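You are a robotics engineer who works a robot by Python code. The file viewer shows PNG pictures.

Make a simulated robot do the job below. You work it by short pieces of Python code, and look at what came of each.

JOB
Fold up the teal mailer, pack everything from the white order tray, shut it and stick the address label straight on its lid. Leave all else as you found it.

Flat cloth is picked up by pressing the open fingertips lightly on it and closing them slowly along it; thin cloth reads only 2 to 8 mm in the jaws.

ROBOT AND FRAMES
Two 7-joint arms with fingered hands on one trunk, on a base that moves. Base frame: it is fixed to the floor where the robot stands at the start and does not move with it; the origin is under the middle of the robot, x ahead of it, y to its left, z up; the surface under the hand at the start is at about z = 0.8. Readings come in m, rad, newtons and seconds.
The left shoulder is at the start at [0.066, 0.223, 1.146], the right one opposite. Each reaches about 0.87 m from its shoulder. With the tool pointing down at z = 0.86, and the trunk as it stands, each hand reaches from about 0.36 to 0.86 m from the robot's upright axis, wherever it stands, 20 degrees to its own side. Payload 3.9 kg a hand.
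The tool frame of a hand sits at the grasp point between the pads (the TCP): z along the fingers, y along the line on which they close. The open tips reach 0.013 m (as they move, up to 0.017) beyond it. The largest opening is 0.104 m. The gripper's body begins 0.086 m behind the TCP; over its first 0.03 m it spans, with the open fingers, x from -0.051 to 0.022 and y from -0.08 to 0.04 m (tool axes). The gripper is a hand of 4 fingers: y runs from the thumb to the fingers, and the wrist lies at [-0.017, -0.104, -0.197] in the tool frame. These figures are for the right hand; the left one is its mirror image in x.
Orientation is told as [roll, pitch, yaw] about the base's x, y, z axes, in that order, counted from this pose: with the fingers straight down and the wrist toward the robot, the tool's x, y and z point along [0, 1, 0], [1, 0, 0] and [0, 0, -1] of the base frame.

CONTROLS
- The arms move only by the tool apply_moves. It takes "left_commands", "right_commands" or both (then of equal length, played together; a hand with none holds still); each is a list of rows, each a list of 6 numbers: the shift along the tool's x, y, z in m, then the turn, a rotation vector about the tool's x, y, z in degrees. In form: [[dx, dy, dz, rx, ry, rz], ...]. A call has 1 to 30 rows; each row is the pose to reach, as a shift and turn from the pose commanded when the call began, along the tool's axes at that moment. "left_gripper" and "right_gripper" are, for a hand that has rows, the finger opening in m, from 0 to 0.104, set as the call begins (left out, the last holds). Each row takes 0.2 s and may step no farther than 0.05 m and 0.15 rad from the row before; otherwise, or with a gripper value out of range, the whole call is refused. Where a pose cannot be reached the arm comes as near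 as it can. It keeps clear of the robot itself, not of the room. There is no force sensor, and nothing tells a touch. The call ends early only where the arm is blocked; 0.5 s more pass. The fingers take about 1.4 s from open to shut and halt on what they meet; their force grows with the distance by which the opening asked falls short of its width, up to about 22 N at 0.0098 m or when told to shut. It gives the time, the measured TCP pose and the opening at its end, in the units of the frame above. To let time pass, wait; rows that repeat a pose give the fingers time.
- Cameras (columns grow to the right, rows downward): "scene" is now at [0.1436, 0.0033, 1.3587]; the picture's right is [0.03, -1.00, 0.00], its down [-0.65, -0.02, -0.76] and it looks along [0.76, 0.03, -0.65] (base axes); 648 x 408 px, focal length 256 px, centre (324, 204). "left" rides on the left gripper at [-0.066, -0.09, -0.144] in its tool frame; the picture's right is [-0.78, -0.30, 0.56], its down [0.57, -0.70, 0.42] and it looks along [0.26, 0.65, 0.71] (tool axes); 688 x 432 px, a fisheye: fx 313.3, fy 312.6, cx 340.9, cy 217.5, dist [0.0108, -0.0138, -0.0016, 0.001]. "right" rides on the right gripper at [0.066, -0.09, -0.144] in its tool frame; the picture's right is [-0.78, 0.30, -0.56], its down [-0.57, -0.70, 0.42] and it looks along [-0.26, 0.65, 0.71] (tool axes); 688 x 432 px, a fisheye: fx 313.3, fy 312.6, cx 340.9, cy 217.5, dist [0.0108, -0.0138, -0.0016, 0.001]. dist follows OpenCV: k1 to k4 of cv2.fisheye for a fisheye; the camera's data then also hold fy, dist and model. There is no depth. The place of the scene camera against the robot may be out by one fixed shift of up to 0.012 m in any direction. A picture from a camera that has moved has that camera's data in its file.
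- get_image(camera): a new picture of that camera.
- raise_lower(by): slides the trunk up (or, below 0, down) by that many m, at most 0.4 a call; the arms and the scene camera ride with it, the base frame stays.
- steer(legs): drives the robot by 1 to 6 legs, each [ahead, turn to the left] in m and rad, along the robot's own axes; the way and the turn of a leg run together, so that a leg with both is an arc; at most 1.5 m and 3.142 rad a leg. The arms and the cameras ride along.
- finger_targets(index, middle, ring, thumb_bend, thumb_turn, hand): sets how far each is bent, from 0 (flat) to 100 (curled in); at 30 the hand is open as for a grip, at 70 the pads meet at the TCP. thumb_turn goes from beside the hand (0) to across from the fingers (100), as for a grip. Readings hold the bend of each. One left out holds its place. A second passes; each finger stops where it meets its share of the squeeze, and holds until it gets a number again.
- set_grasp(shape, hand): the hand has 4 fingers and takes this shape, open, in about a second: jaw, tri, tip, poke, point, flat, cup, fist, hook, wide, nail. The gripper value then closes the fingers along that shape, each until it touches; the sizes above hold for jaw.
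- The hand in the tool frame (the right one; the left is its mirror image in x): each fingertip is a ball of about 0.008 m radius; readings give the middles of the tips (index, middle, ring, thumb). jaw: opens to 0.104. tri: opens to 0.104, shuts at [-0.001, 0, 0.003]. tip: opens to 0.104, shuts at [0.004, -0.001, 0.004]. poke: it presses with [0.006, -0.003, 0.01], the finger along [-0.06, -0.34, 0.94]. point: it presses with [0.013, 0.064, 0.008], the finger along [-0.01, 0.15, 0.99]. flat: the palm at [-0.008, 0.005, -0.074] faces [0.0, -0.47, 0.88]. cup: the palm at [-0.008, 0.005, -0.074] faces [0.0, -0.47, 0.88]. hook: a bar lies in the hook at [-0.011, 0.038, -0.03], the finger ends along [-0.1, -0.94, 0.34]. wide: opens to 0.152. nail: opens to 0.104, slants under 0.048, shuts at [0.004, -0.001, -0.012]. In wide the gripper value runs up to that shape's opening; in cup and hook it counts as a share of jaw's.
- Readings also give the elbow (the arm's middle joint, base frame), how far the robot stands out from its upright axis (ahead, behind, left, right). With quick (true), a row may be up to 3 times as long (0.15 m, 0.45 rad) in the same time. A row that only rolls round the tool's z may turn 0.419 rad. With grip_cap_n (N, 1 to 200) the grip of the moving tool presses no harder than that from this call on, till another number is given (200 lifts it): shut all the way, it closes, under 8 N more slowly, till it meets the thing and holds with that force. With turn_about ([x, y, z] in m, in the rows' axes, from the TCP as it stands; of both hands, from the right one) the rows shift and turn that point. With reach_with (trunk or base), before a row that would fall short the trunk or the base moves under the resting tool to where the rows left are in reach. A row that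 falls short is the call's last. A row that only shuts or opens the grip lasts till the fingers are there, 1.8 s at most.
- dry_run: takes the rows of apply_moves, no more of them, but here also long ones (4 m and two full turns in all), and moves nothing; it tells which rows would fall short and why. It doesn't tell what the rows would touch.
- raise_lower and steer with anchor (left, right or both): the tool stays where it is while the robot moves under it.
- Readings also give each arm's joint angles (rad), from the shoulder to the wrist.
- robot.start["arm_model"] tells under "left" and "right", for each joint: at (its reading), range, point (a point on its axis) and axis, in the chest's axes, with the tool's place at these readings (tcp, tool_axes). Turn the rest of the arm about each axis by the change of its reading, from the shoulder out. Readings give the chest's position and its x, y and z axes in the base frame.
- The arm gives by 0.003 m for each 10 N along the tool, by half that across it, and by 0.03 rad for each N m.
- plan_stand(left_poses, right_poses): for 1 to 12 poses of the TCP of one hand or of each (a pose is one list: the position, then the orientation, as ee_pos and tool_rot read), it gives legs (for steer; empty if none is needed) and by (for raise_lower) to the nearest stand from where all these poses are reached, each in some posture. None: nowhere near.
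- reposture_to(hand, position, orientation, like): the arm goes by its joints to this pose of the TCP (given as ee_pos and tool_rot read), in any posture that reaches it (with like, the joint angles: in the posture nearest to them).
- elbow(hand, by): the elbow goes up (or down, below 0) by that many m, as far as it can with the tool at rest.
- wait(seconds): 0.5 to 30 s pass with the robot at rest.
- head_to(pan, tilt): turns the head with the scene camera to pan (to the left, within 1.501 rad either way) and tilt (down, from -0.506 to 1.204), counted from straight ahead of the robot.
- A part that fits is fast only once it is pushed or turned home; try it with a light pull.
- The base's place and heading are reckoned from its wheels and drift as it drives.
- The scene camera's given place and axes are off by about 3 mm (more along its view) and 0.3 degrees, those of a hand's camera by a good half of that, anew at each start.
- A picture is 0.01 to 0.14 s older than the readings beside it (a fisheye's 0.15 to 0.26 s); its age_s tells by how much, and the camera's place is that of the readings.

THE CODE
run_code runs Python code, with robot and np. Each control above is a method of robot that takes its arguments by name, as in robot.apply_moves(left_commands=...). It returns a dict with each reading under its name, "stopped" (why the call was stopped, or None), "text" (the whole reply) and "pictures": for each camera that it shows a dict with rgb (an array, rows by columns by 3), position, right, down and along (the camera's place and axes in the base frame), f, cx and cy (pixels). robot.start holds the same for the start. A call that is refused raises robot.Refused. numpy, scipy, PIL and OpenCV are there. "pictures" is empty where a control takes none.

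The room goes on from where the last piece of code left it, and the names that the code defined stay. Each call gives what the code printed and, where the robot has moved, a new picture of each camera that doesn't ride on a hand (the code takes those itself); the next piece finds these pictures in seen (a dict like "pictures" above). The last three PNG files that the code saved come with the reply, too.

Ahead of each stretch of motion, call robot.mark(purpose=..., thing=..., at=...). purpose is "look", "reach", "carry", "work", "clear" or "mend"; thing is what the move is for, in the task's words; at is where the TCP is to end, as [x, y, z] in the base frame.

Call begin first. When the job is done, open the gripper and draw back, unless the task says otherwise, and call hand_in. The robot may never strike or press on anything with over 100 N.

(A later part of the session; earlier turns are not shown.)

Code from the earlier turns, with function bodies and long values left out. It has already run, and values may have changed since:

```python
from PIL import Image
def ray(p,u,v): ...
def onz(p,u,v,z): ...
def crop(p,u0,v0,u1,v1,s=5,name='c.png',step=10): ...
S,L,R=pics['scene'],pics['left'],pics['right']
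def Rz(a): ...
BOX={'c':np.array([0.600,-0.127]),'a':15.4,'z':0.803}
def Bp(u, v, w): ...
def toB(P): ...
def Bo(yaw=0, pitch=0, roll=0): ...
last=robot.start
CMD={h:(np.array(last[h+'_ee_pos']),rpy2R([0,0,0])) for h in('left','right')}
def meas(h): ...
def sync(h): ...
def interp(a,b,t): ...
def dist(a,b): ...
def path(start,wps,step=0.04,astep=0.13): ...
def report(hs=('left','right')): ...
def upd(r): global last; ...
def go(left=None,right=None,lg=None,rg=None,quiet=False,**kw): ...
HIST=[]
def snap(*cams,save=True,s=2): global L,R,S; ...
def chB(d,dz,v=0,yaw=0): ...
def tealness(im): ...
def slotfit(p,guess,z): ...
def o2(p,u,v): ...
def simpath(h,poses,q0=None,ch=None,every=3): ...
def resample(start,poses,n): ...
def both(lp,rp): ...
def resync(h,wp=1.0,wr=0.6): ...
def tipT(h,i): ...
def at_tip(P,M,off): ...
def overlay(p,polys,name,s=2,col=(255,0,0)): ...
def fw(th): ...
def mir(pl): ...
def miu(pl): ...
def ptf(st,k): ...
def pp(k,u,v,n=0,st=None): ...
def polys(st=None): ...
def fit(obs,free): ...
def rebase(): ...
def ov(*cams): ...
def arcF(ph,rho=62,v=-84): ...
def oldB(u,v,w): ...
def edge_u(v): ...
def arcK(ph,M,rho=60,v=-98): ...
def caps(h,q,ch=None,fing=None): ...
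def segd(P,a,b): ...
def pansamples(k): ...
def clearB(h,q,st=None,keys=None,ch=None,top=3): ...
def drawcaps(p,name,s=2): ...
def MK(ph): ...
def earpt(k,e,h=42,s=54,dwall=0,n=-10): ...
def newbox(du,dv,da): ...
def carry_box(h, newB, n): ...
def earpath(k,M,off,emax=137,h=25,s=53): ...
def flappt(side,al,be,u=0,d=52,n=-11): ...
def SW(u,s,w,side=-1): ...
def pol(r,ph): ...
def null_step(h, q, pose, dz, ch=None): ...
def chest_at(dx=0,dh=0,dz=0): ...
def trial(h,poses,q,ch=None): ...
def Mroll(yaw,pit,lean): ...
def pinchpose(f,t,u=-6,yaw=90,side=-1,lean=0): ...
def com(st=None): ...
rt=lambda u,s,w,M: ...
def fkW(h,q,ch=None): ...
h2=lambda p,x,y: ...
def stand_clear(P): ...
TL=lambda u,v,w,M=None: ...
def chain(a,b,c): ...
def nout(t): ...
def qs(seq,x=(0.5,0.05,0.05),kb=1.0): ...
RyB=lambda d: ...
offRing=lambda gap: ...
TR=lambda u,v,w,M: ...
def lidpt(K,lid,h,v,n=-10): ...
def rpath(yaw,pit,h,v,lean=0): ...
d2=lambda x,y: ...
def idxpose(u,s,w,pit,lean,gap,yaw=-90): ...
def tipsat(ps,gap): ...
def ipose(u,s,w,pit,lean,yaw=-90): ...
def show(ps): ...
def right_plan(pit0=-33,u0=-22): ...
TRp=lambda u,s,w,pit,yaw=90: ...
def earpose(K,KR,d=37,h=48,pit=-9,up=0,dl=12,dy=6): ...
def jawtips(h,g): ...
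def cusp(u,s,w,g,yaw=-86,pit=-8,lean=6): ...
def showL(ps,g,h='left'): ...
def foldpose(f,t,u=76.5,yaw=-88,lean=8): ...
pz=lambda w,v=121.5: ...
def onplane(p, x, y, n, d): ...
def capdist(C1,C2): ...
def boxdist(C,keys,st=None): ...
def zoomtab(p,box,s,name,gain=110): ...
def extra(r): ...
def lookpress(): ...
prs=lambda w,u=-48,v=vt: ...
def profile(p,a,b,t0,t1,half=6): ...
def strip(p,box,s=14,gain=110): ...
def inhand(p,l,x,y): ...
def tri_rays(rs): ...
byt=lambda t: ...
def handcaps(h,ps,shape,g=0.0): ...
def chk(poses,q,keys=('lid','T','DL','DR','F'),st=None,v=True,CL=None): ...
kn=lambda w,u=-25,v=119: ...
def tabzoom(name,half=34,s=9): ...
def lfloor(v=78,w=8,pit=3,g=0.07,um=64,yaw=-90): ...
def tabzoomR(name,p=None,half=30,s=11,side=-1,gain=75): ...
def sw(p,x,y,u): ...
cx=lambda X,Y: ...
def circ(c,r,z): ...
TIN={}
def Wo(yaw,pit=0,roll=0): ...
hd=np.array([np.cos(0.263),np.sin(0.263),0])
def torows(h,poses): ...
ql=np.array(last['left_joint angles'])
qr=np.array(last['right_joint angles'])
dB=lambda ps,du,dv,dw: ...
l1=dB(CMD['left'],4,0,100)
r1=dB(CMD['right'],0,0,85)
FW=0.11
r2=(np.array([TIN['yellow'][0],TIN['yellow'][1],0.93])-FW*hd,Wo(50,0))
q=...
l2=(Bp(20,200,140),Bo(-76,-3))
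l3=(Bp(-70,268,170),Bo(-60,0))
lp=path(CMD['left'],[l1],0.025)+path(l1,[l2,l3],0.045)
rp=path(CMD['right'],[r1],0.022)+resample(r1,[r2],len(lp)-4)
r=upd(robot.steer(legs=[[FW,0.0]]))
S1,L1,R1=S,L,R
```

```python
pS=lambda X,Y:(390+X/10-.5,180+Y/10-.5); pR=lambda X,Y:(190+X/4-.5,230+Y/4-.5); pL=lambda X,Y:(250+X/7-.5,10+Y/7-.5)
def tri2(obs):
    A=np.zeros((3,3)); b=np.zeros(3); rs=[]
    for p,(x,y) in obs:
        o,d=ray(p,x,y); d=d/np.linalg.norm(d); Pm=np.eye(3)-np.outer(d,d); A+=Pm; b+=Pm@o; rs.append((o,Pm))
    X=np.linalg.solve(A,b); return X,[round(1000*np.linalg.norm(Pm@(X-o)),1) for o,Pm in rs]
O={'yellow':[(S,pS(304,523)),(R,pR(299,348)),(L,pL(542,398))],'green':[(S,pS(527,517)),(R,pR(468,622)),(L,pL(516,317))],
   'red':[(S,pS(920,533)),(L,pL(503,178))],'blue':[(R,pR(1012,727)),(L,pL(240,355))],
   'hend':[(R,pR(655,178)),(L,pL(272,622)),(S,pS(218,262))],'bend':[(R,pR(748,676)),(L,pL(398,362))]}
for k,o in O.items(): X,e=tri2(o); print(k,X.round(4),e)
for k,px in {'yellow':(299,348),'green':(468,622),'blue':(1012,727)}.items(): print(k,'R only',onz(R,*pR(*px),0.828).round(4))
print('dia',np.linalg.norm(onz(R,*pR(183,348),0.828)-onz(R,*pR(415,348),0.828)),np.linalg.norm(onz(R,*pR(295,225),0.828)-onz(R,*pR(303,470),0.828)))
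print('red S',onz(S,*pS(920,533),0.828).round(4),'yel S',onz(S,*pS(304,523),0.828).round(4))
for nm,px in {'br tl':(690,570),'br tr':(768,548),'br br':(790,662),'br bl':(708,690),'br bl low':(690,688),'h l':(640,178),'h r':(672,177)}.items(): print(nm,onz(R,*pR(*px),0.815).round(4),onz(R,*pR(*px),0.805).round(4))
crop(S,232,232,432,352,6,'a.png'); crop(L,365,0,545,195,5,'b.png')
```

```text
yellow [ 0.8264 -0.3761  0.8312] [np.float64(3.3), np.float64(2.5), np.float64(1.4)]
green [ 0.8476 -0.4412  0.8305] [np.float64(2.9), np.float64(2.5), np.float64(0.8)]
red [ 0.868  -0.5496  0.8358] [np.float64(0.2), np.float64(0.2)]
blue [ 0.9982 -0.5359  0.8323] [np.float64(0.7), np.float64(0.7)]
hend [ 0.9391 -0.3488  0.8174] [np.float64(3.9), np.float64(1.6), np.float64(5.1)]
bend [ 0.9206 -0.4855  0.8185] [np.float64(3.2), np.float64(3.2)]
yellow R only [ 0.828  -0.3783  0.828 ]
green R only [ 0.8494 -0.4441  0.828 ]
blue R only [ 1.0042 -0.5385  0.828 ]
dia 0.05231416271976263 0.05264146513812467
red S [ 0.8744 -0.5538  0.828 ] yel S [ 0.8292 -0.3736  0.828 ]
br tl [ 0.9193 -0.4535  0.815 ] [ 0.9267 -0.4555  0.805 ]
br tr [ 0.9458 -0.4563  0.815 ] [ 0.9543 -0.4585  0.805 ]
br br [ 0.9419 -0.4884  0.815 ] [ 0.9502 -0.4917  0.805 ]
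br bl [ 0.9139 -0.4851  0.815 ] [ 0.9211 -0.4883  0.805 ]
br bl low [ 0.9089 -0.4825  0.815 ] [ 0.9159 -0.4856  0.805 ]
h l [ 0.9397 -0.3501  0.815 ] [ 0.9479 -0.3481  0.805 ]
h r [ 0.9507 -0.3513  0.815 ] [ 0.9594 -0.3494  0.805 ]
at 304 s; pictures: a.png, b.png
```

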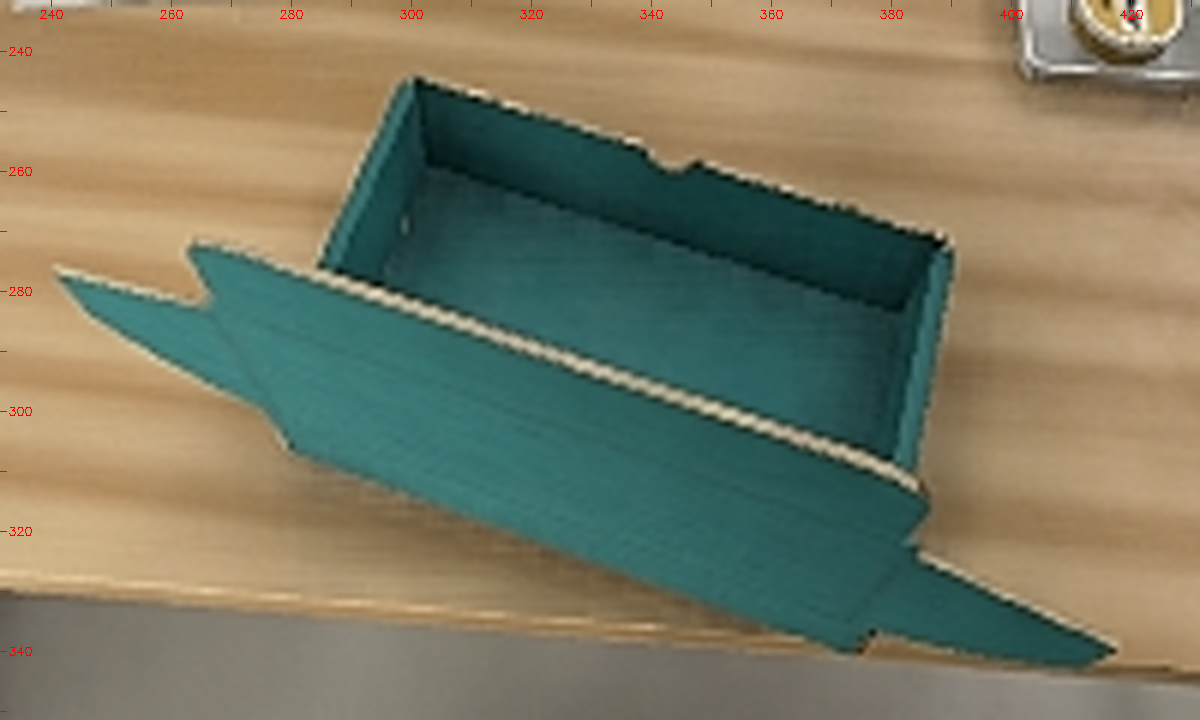

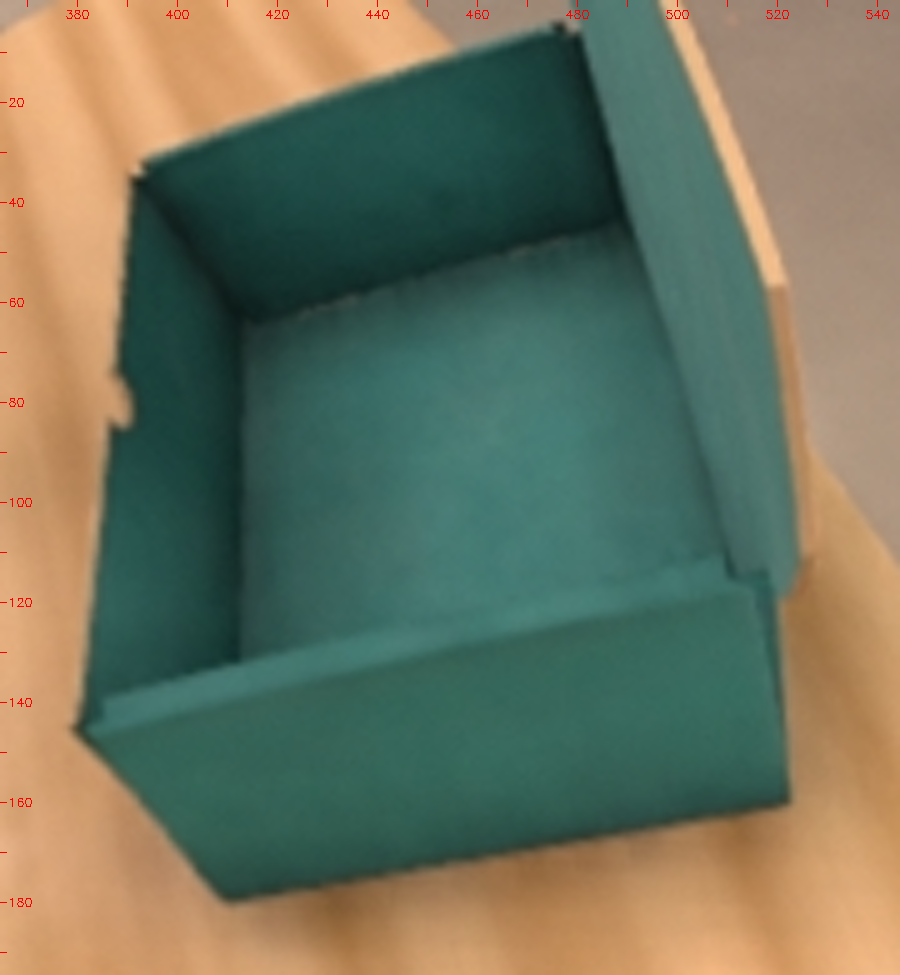

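```python
s2=lambda X,Y:(2*(232+X/6),2*(232+Y/6)); l2_=lambda X,Y:(2*(365+X/5),2*(Y/5))
obs=[(S,s2(412,78),'F',(148,121)),(S,s2(945,238),'F',(148,-121)),(S,s2(672,172),'F',(137,0)),(S,s2(290,450),'base',(-73.4,124.5)),(S,s2(855,652),'base',(-73.4,-124.5)),
     (S,s2(54,268),'DL',(-261,179)),(S,s2(1116,650),'DR',(-261,-179)),
     (L,l2_(228,902),'base',(73.4,124.5)),(L,l2_(790,801),'base',(-73.4,124.5)),(L,l2_(76,728),'F',(148,121)),(L,l2_(135,178),'F',(148,-121)),(L,l2_(778,285),'DL',(-261,179)),(L,l2_(803,555),'DL',(-210,179))]
fit(obs,['du','dv','da','K','F','lid']); rebase()
TP={'yellow':(0.827,-0.378),'green':(0.848,-0.4436),'red':(0.872,-0.556),'blue':(1.001,-0.537)}
GY={'yellow':(52,0),'green':(52,0),'red':(40,0),'blue':(5,-4)}
PLC={'yellow':(-21,41,115),'green':(34,41,105),'red':(-21,-39,115),'blue':(34,-39,105)}
def grasp(k,z=0.8215): return (np.array([*TP[k],z]),Wo(*GY[k]))
def place(k,dz=0.0): u,v,y=PLC[k]; return (Bp(u,v,17.5+dz),Bo(y,GY[k][1]))
upz=lambda ps,dz:(ps[0]+np.array([0,0,dz]),ps[1])
def carry_path(k):
    g=grasp(k); p=place(k); a=upz(g,0.055); t=upz(p,0.098)
    m=interp(upz(g,0.11),t,0.5); m=(m[0]+np.array([0.005,-0.01,0.008]),m[1])
    m=(m[0],interp(upz(g,0.11),t,0.62)[1])
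    return path(g,[a],0.03)+path(a,[m,t],0.045)+path(t,[upz(p,0.02)],0.04)+path(upz(p,0.02),[p],0.011)
q=np.array(last['right_joint angles'])
for k in TP:
    _,q=trial('right',path(CMD['right'],[grasp(k)]),q); cp_=carry_path(k); res=[]
    for p_ in cp_:
        o,q=trial('right',[p_],q); C={**caps('right',q),**handcaps('right',p_,'jaw',0.06)}
        t_=toB(p_[0]); C2={'tin':(t_+[0,0,-8],t_+[0,0,0],27)}
        res.append((o[0],boxdist(C,('lid','T','DR','K','F','CR','CL')),boxdist(C2,('F','CR','AR')),round(1000*min(stand_clear(Bp(*c[0]))-c[2]/1000 for c in C.values()))))
    O_=np.array([x[0] for x in res]); print(k,len(cp_),'cam %.0f err %.4f lim %.2f'%(O_[:,0].min(),O_[:,1].max(),O_[:,2].min()),min(x[1] for x in res),min(x[2] for x in res),min(x[3] for x in res),q.round(2))
```

```text
{'du': -1.9, 'dv': -0.7, 'da': -1.3, 'K': 87.5, 'F': 87.4, 'lid': -2.9} res [0.7 1.2 0.1 0.9 1.6 1.  3.2 1.2 0.7 0.8 1.4 0.4 2. ]
{'c': array([ 0.58108365, -0.1683293 ]), 'a': -3.4497327425618485, 'z': 0.8035}
yellow 16 cam 33 err 0.0002 lim 0.16 (10, 'pR', 'CL') (16, 'tin', 'F') 91 [ 1.37  0.69 -2.22  1.82 -0.06  0.02  1.14]
green 16 cam 39 err 0.0002 lim 0.26 (7, 'palmR', 'F') (13, 'tin', 'F') 95 [ 1.32  0.75 -2.16  1.71 -0.21  0.05  1.38]
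red 18 cam 44 err 0.0002 lim 0.37 (14, 'pI', 'K') (11, 'tin', 'AR') 170 [ 1.19  0.97 -2.09  1.84 -0.82  0.18  1.64]
blue 21 cam 60 err 0.0002 lim 0.49 (7, 'palmR', 'F') (9, 'tin', 'F') 109 [ 0.94  1.06 -1.78  1.73 -0.86  0.29  1.65]
at 304 s; pictures: none, as the robot has not moved
```

```python
GY.update(yellow=(57,0),green=(58,0),red=(48,0))
def pick(k,wps=(),first=False):
    g=grasp(k)
    robot.mark(purpose='reach',thing=f'{k} tin in the white order tray',at=g[0].round(3).tolist())
    pre=upz(g,0.03)
    rp=path(CMD['right'],list(wps)+[pre],0.045)+path(pre,[g],0.012)
    r=go(right=rp,rg=0.066,quiet=True)
    e=(meas('right')[0]-g[0])*1000
    if np.linalg.norm(e)>3: report(['right']); return False
    r=go(right=[g],rg=0.040,grip_cap_n=15); print(extra(r))
    return 0.044<last['right_finger_gap']<0.056
ok=pick('yellow'); print(ok)
snap('right',save=True)
```

```text
right tcpB [ 258.5 -191.    24.5] errB [0.4 3.5 6.5] aerr [-0.9  0.  -0.2] gap 0.0663 jaw bend [45.0, 45.0, 44.0, 45.0, 99.0]
   tipsB [[269.5, -150.5, 18.8], [288.0, -160.8, 19.8], [308.0, -171.5, 24.5], [237.2, -229.0, 22.5]] q [1.089, 1.239, -1.984, 1.543, 0.255, 0.11, 1.157]
False
at 306 s; pictures: scene, right.png
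```

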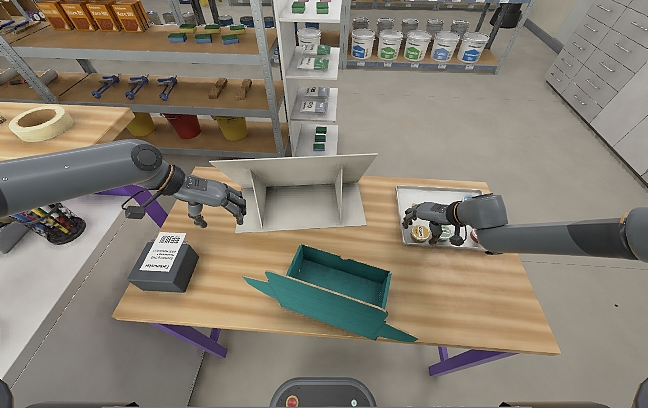

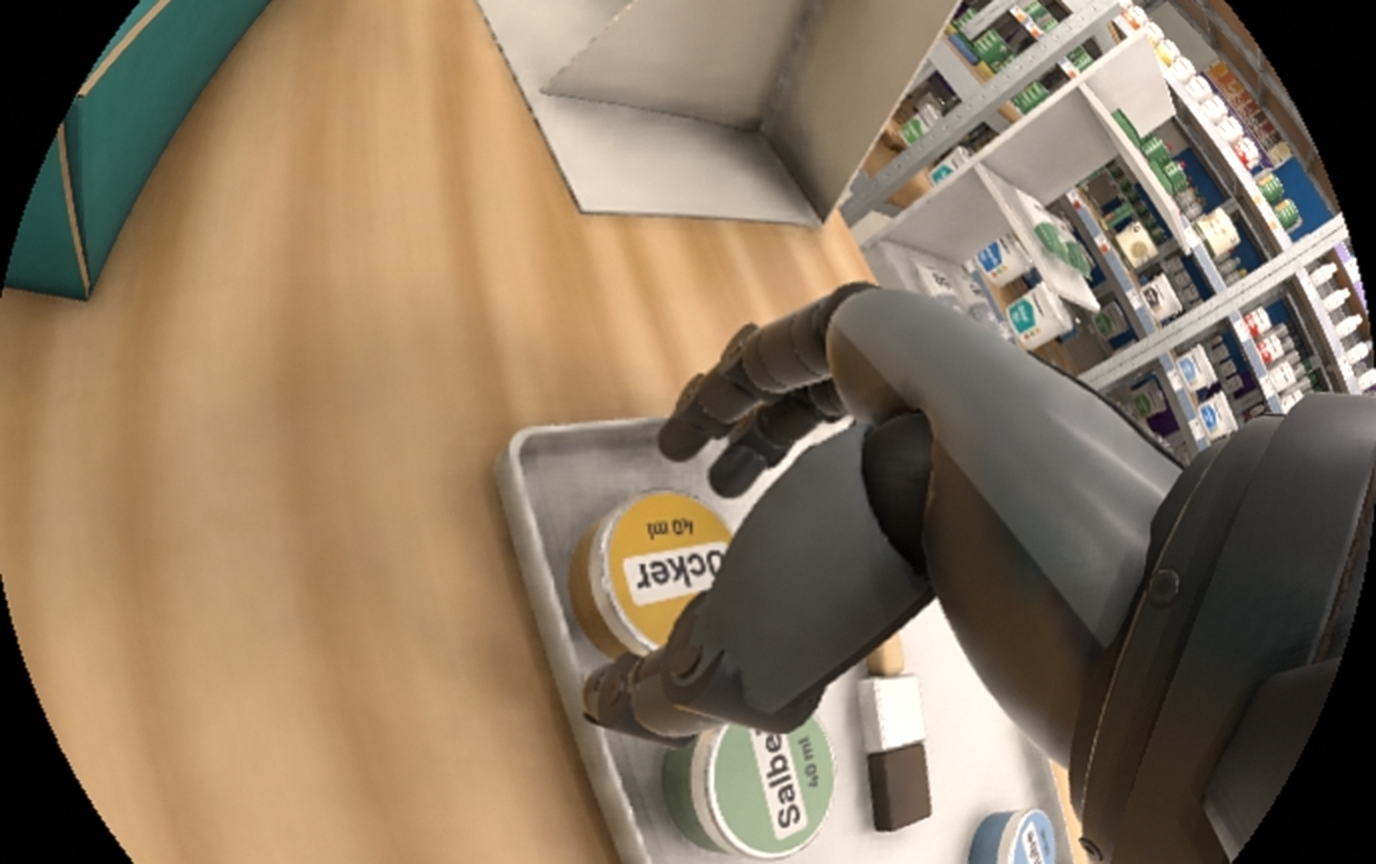

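```python
GY['yellow']=(50,0); g=grasp('yellow',0.823)
m=meas('right'); g0=(np.r_[g[0][:2],m[0][2]+0.001],interp(m,g,0.6)[1])
robot.mark(purpose='mend',thing='yellow tin in the white order tray',at=g[0].round(3).tolist())
r=go(right=[g0,interp(g0,g,0.4),g],rg=0.056)
e=(meas('right')[0]-g[0])*1000
if np.linalg.norm(e)<3.5:
    robot.mark(purpose='reach',thing='yellow tin in the white order tray',at=g[0].round(3).tolist())
    r=go(right=[g],rg=0.040,grip_cap_n=15); print(extra(r))
snap('right',save=True)
```

```text
right tcpB [ 260.7 -193.6   17.8] errB [ 2.7  0.9 -1.7] aerr [-0.3  0.1  0.2] gap 0.0548 jaw bend [48.0, 48.0, 48.0, 50.0, 100.0]
   tipsB [[273.6, -158.4, 14.3], [290.5, -171.7, 13.5], [309.1, -184.1, 17.4], [239.3, -222.7, 14.8]] q [0.983, 1.262, -1.855, 1.588, 0.276, 0.0, 1.168]
right tcpB [ 258.3 -194.4   19.2] errB [ 0.2  0.1 -0.3] aerr [-0.2 -0.   0.2] gap 0.0447 jaw bend [53.0, 52.0, 57.0, 53.0, 100.0]
   tipsB [[269.0, -164.9, 15.4], [285.6, -176.3, 15.0], [298.0, -194.4, 19.4], [239.5, -219.3, 16.3]] q [0.976, 1.264, -1.847, 1.588, 0.272, 0.0, 1.166]
[]
at 308 s; pictures: scene, right.png
```

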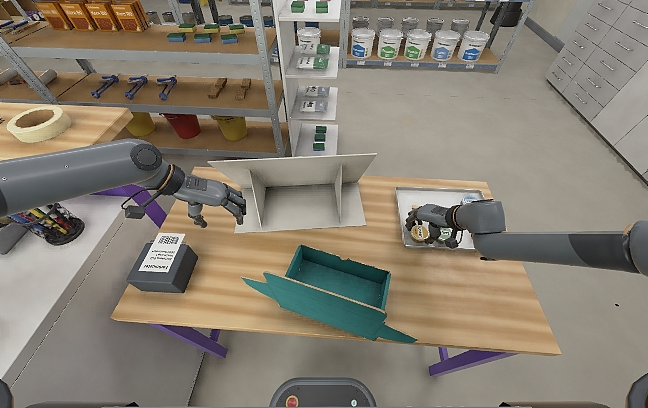

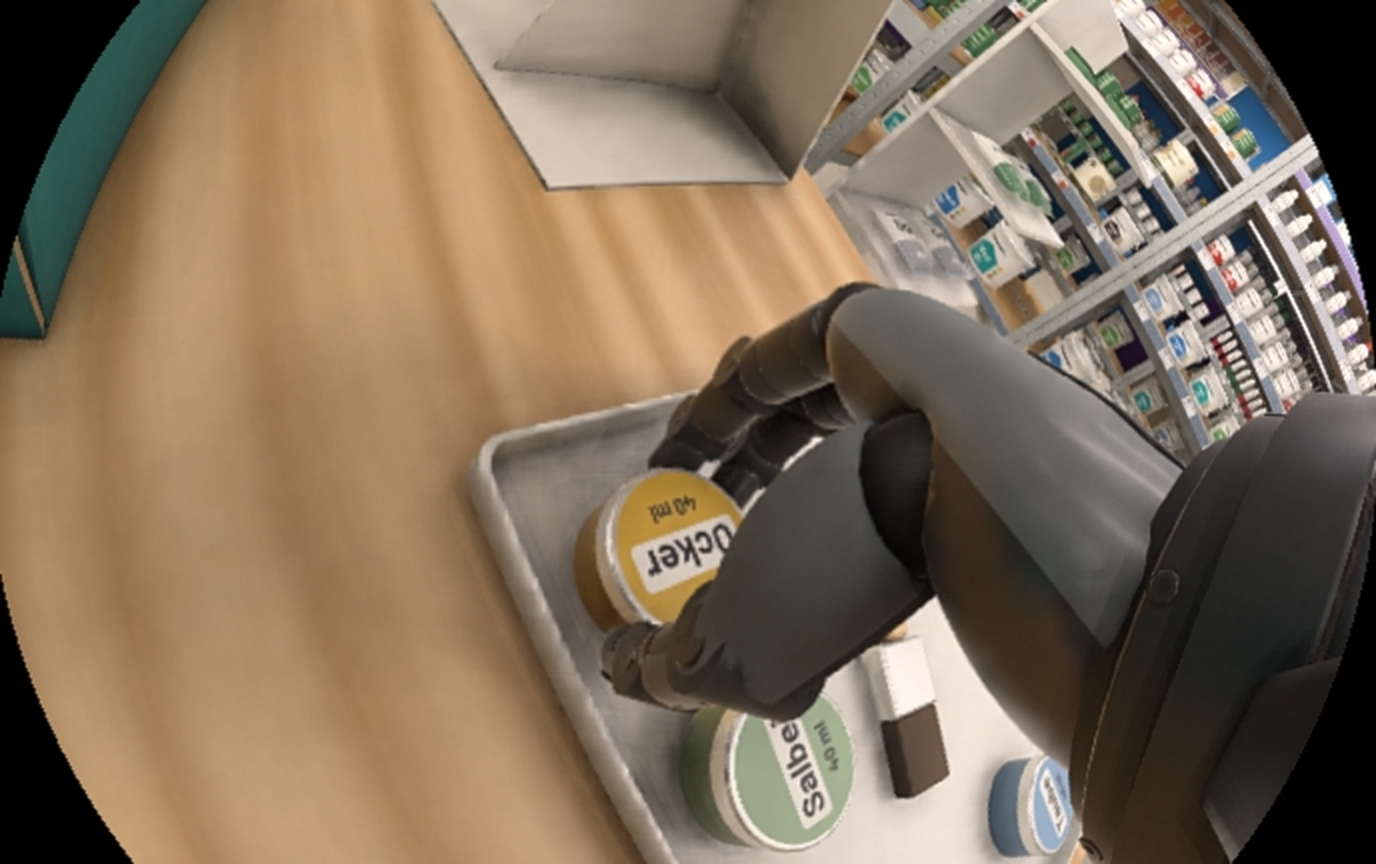

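```python
PLC={'yellow':(-20,43,113),'green':(33,44,103),'red':(-20,-43,113),'blue':(33,-43,103)}
def grasp(k,z=0.8225): return (np.array([*TP[k],z]),Wo(*GY[k]))
def place(k,dz=0.0): u,v,y=PLC[k]; return (Bp(u,v,17.8+dz),Bo(y,GY[k][1]))
def put(k):
    cp_=carry_path(k); robot.mark(purpose='carry',thing=f'{k} tin',at=cp_[-1][0].round(3).tolist())
    r=go(right=cp_); print(extra(r))
put('yellow')
snap('scene','left','right',save=True)
```

```text
right tcpB [-20.6  43.9  18.7] errB [-0.6  0.9  0.9] aerr [-0.3  0.  -0. ] gap 0.0438 jaw bend [53.0, 52.0, 58.0, 52.0, 100.0]
   tipsB [[-40.4, 67.3, 14.1], [-22.2, 76.6, 14.3], [-0.3, 78.0, 18.7], [-8.1, 13.8, 15.8]] q [1.361, 0.702, -2.217, 1.857, 0.082, -0.037, 1.023]
[]
at 312 s; pictures: scene, scene.png, left.png, right.png
```

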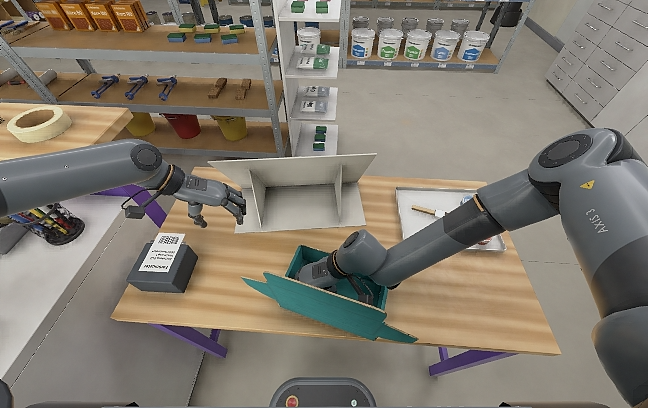

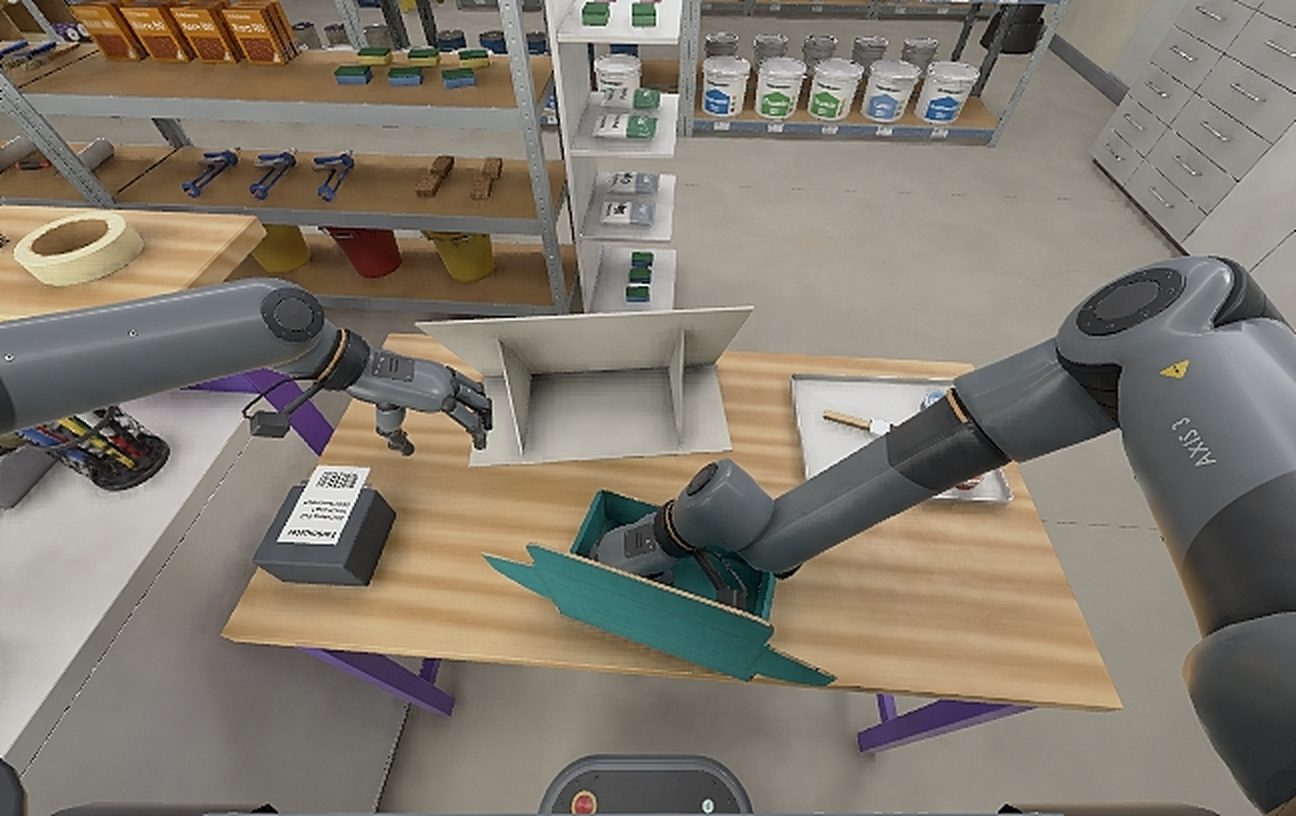

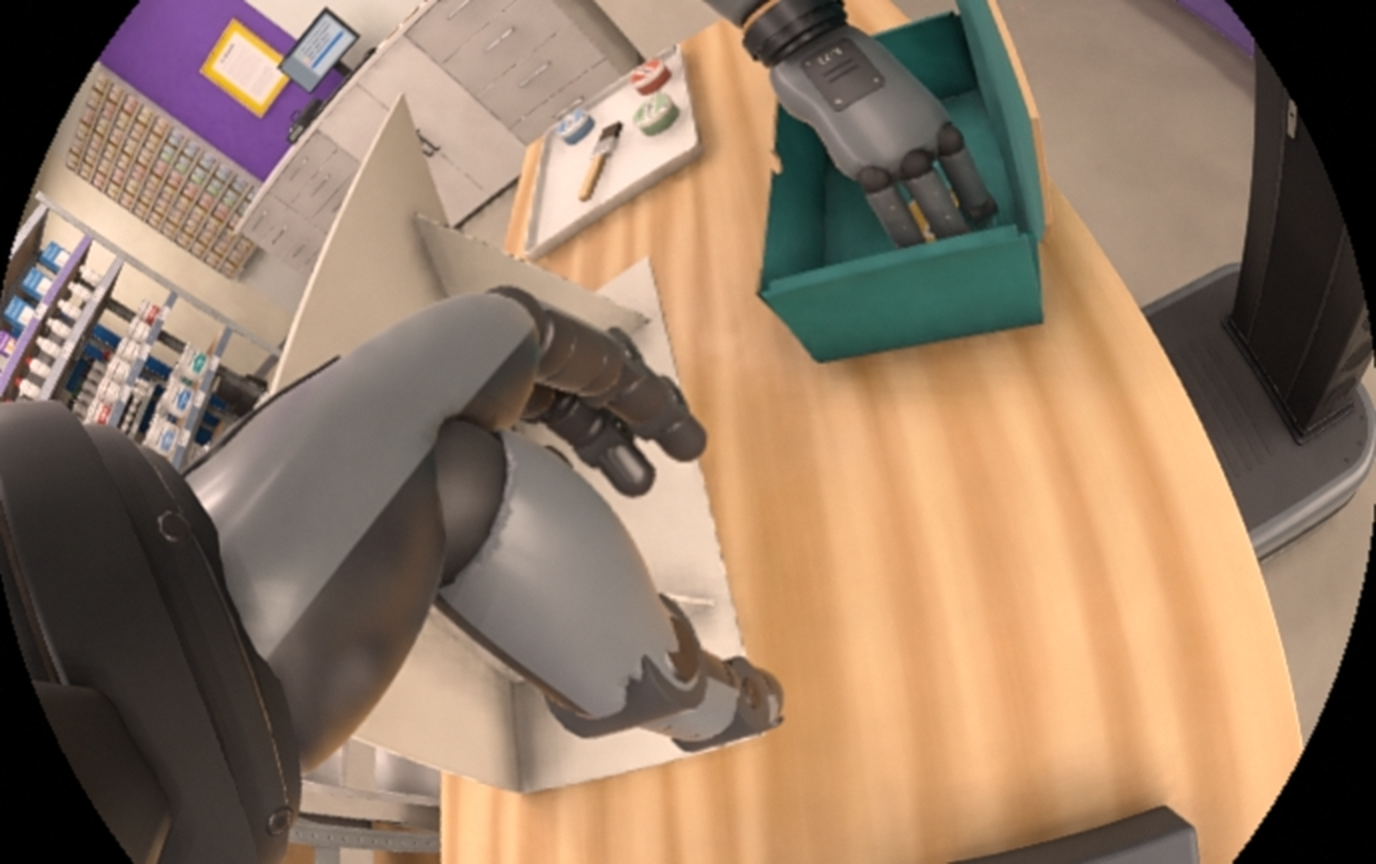

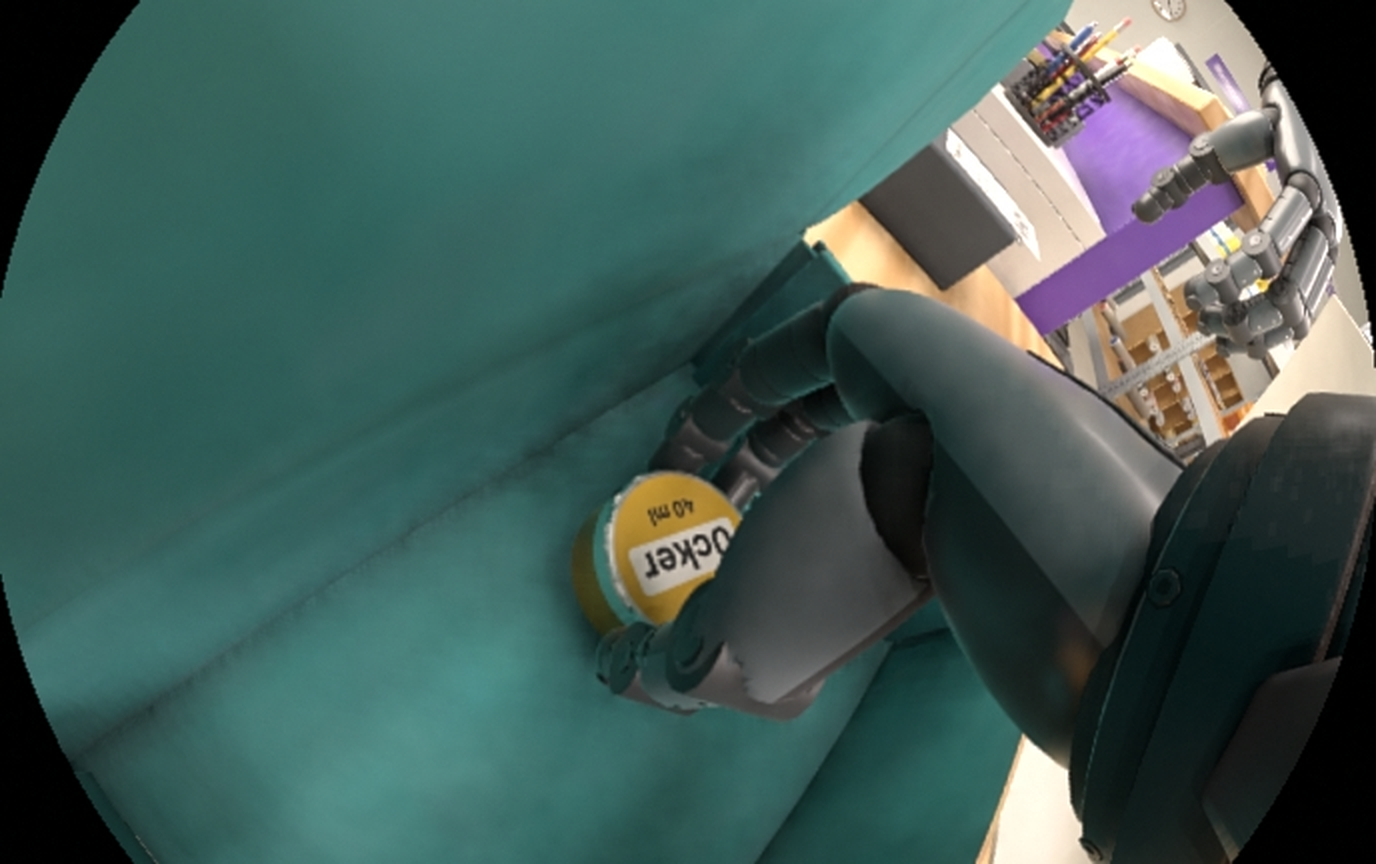

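```python
Rg=[p for c,p,l in HIST if c=='right'][-2]
gN=onz(Rg,789/2-.25,766/2-.25,0.830); print('green',gN.round(4),'blue',onz(Rg,1046/2-.25,806/2-.25,0.830).round(4))
for nm,a,b in (('red',(648,72),(651,72)),('blue',(570,122),(571,122)),('green',(648,110),(655,112))):
    print(nm,(onz(L,b[0]/2,b[1]/2,0.83)-onz(L1,a[0]/2,a[1]/2,0.83)).round(4))
TP['green']=tuple(gN[:2]); GY['green']=(52,0)
def back_path(k):
    p=CMD['right']; g=grasp(k); t=upz(p,0.088); pre=upz(g,0.04)
    m=interp(t,upz(g,0.10),0.5); m=(m[0]+np.array([0.005,-0.01,0.005]),interp(t,upz(g,0.10),0.38)[1])
    return path(p,[t],0.044)+path(t,[m,pre],0.047)
def release_and_go(k,thing):
    robot.mark(purpose='clear',thing=thing,at=upz(CMD['right'],0.088)[0].round(3).tolist())
    go(right=[CMD['right']],rg=0.059,quiet=True)
    robot.mark(purpose='reach',thing=f'{k} tin in the white order tray',at=grasp(k)[0].round(3).tolist())
    return go(right=back_path(k),quiet=True)
def tinov(p,name,ks=TP):
    overlay(p,[[toB(x) for x in circ(TP[k],0.026,0.830)[::6]] for k in ks],name)
r=release_and_go('green','yellow tin'); report(['right'])
snap('scene','left','right',save=False); tinov(R,'right.png',['green','red','blue']); crop(S,232,172,532,352,4,'a.png')
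```

```text
green [ 0.8423 -0.4462  0.83  ] blue [ 0.9904 -0.5355  0.83  ]
red [-0.0056  0.006   0.    ]
blue [-0.0026  0.0028  0.    ]
green [-0.012   0.0145  0.    ]
right tcpB [ 276.8 -259.2   58.6] errB [-0.7  2.4 -0.4] aerr [-0.1  0.1  0.1] gap 0.0606 jaw bend [47.0, 47.0, 47.0, 46.0, 100.0]
   tipsB [[289.6, -223.2, 54.2], [307.1, -233.7, 54.7], [325.3, -247.3, 57.9], [255.2, -291.6, 55.6]] q [1.206, 1.389, -2.117, 1.588, 0.398, 0.197, 1.072]
at 316 s; pictures: scene, right.png, a.png
```

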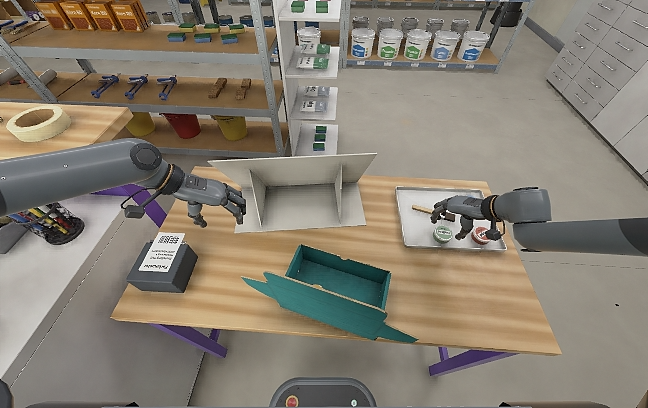

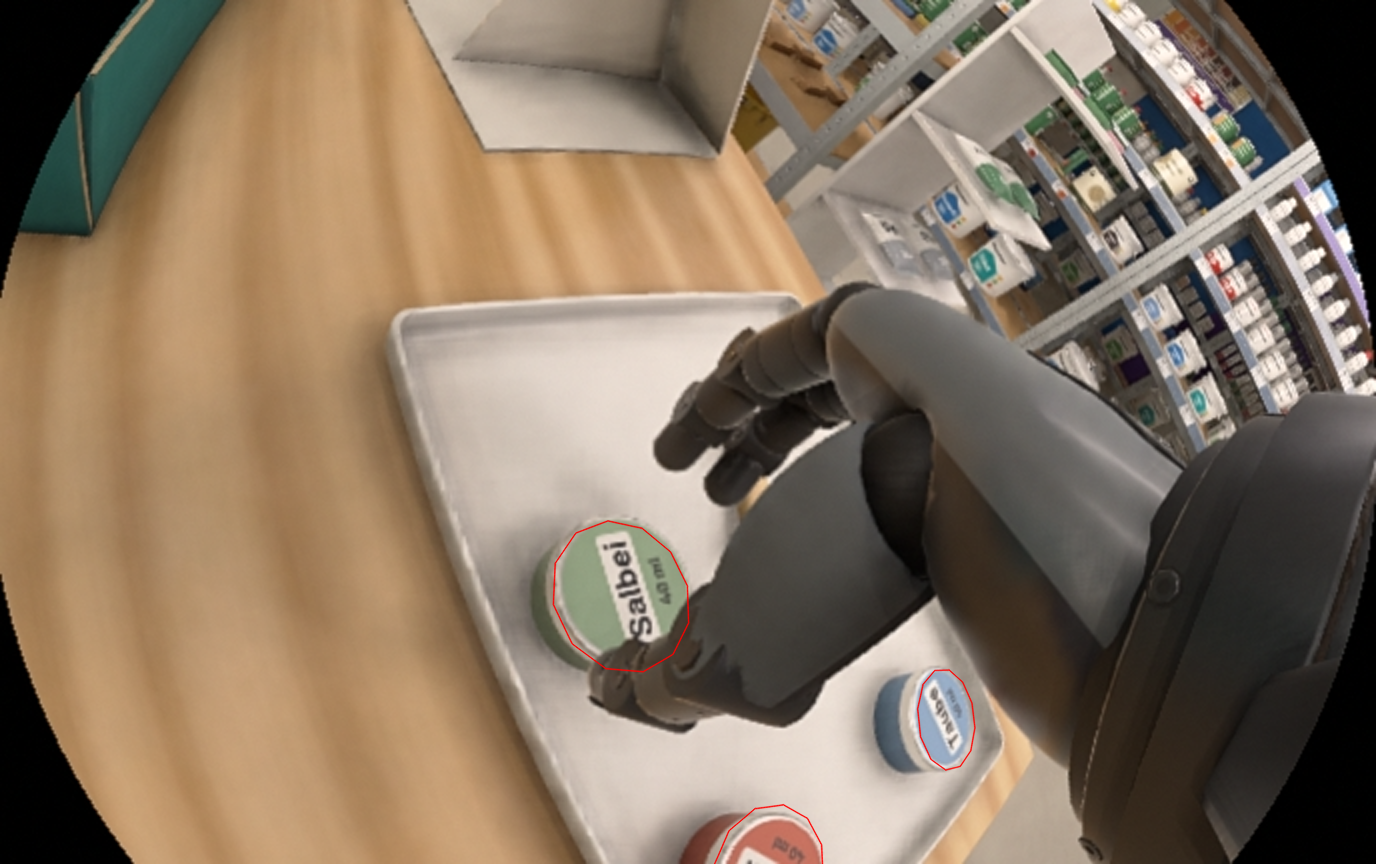

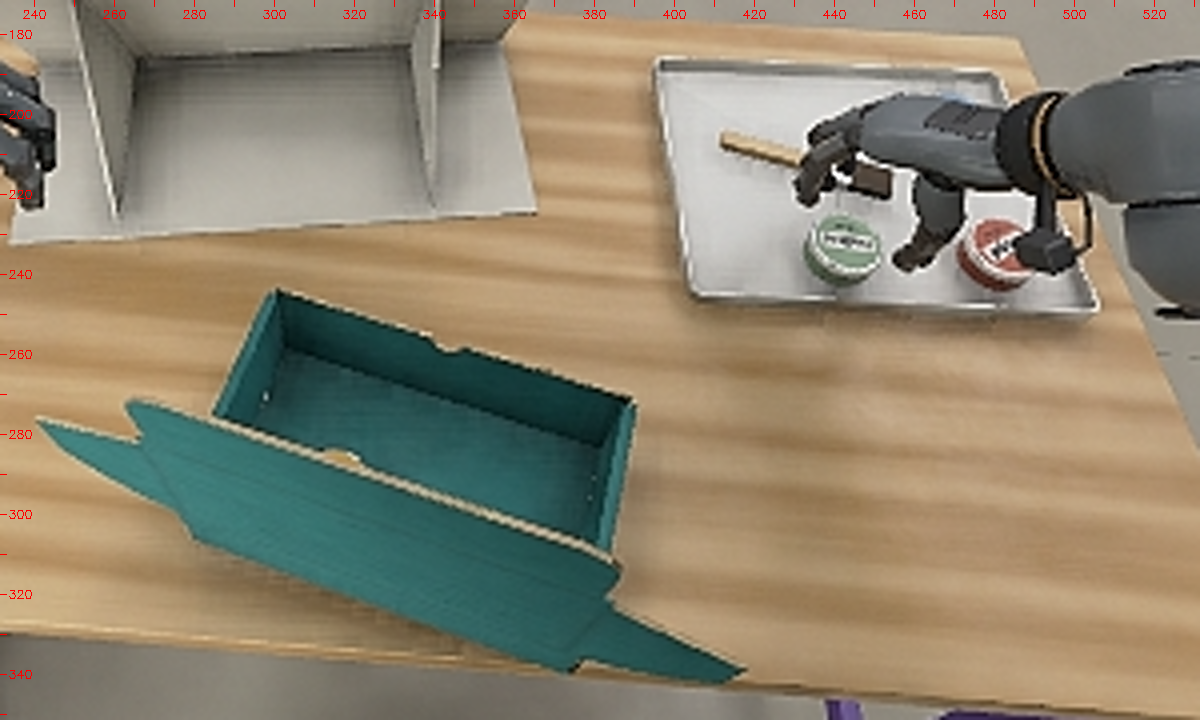

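```python
def take(k):
    g=grasp(k); pre=upz(g,0.022)
    r=go(right=[pre,interp(pre,g,0.6),g],rg=0.065,quiet=True)
    e=(meas('right')[0]-g[0])*1000
    if e[2]>3: report(['right']); return False
    r=go(right=[g],rg=0.039,grip_cap_n=15,quiet=True); print(k,'gap',last['right_finger_gap'],((meas('right')[0]-g[0])*1000).round(1))
    return 0.0415<last['right_finger_gap']<0.056
TP['green']=(0.8425,-0.4455)
if take('green'):
    put('green')
snap('scene','left','right',save=True)
```

```text
green gap 0.044 [ 1.1  1.1 -0.8]
right tcpB [34.3 45.9 17.2] errB [ 1.3  1.9 -0.6] aerr [ 0.   0.1 -0.3] gap 0.043 jaw bend [55.0, 53.0, 59.0, 53.0, 100.0]
   tipsB [[19.3, 70.9, 13.8], [38.7, 77.6, 12.9], [60.1, 74.9, 16.4], [41.5, 13.1, 14.0]] q [1.326, 0.75, -2.164, 1.775, 0.07, -0.035, 1.129]
[]
at 322 s; pictures: scene, scene.png, left.png, right.png
```

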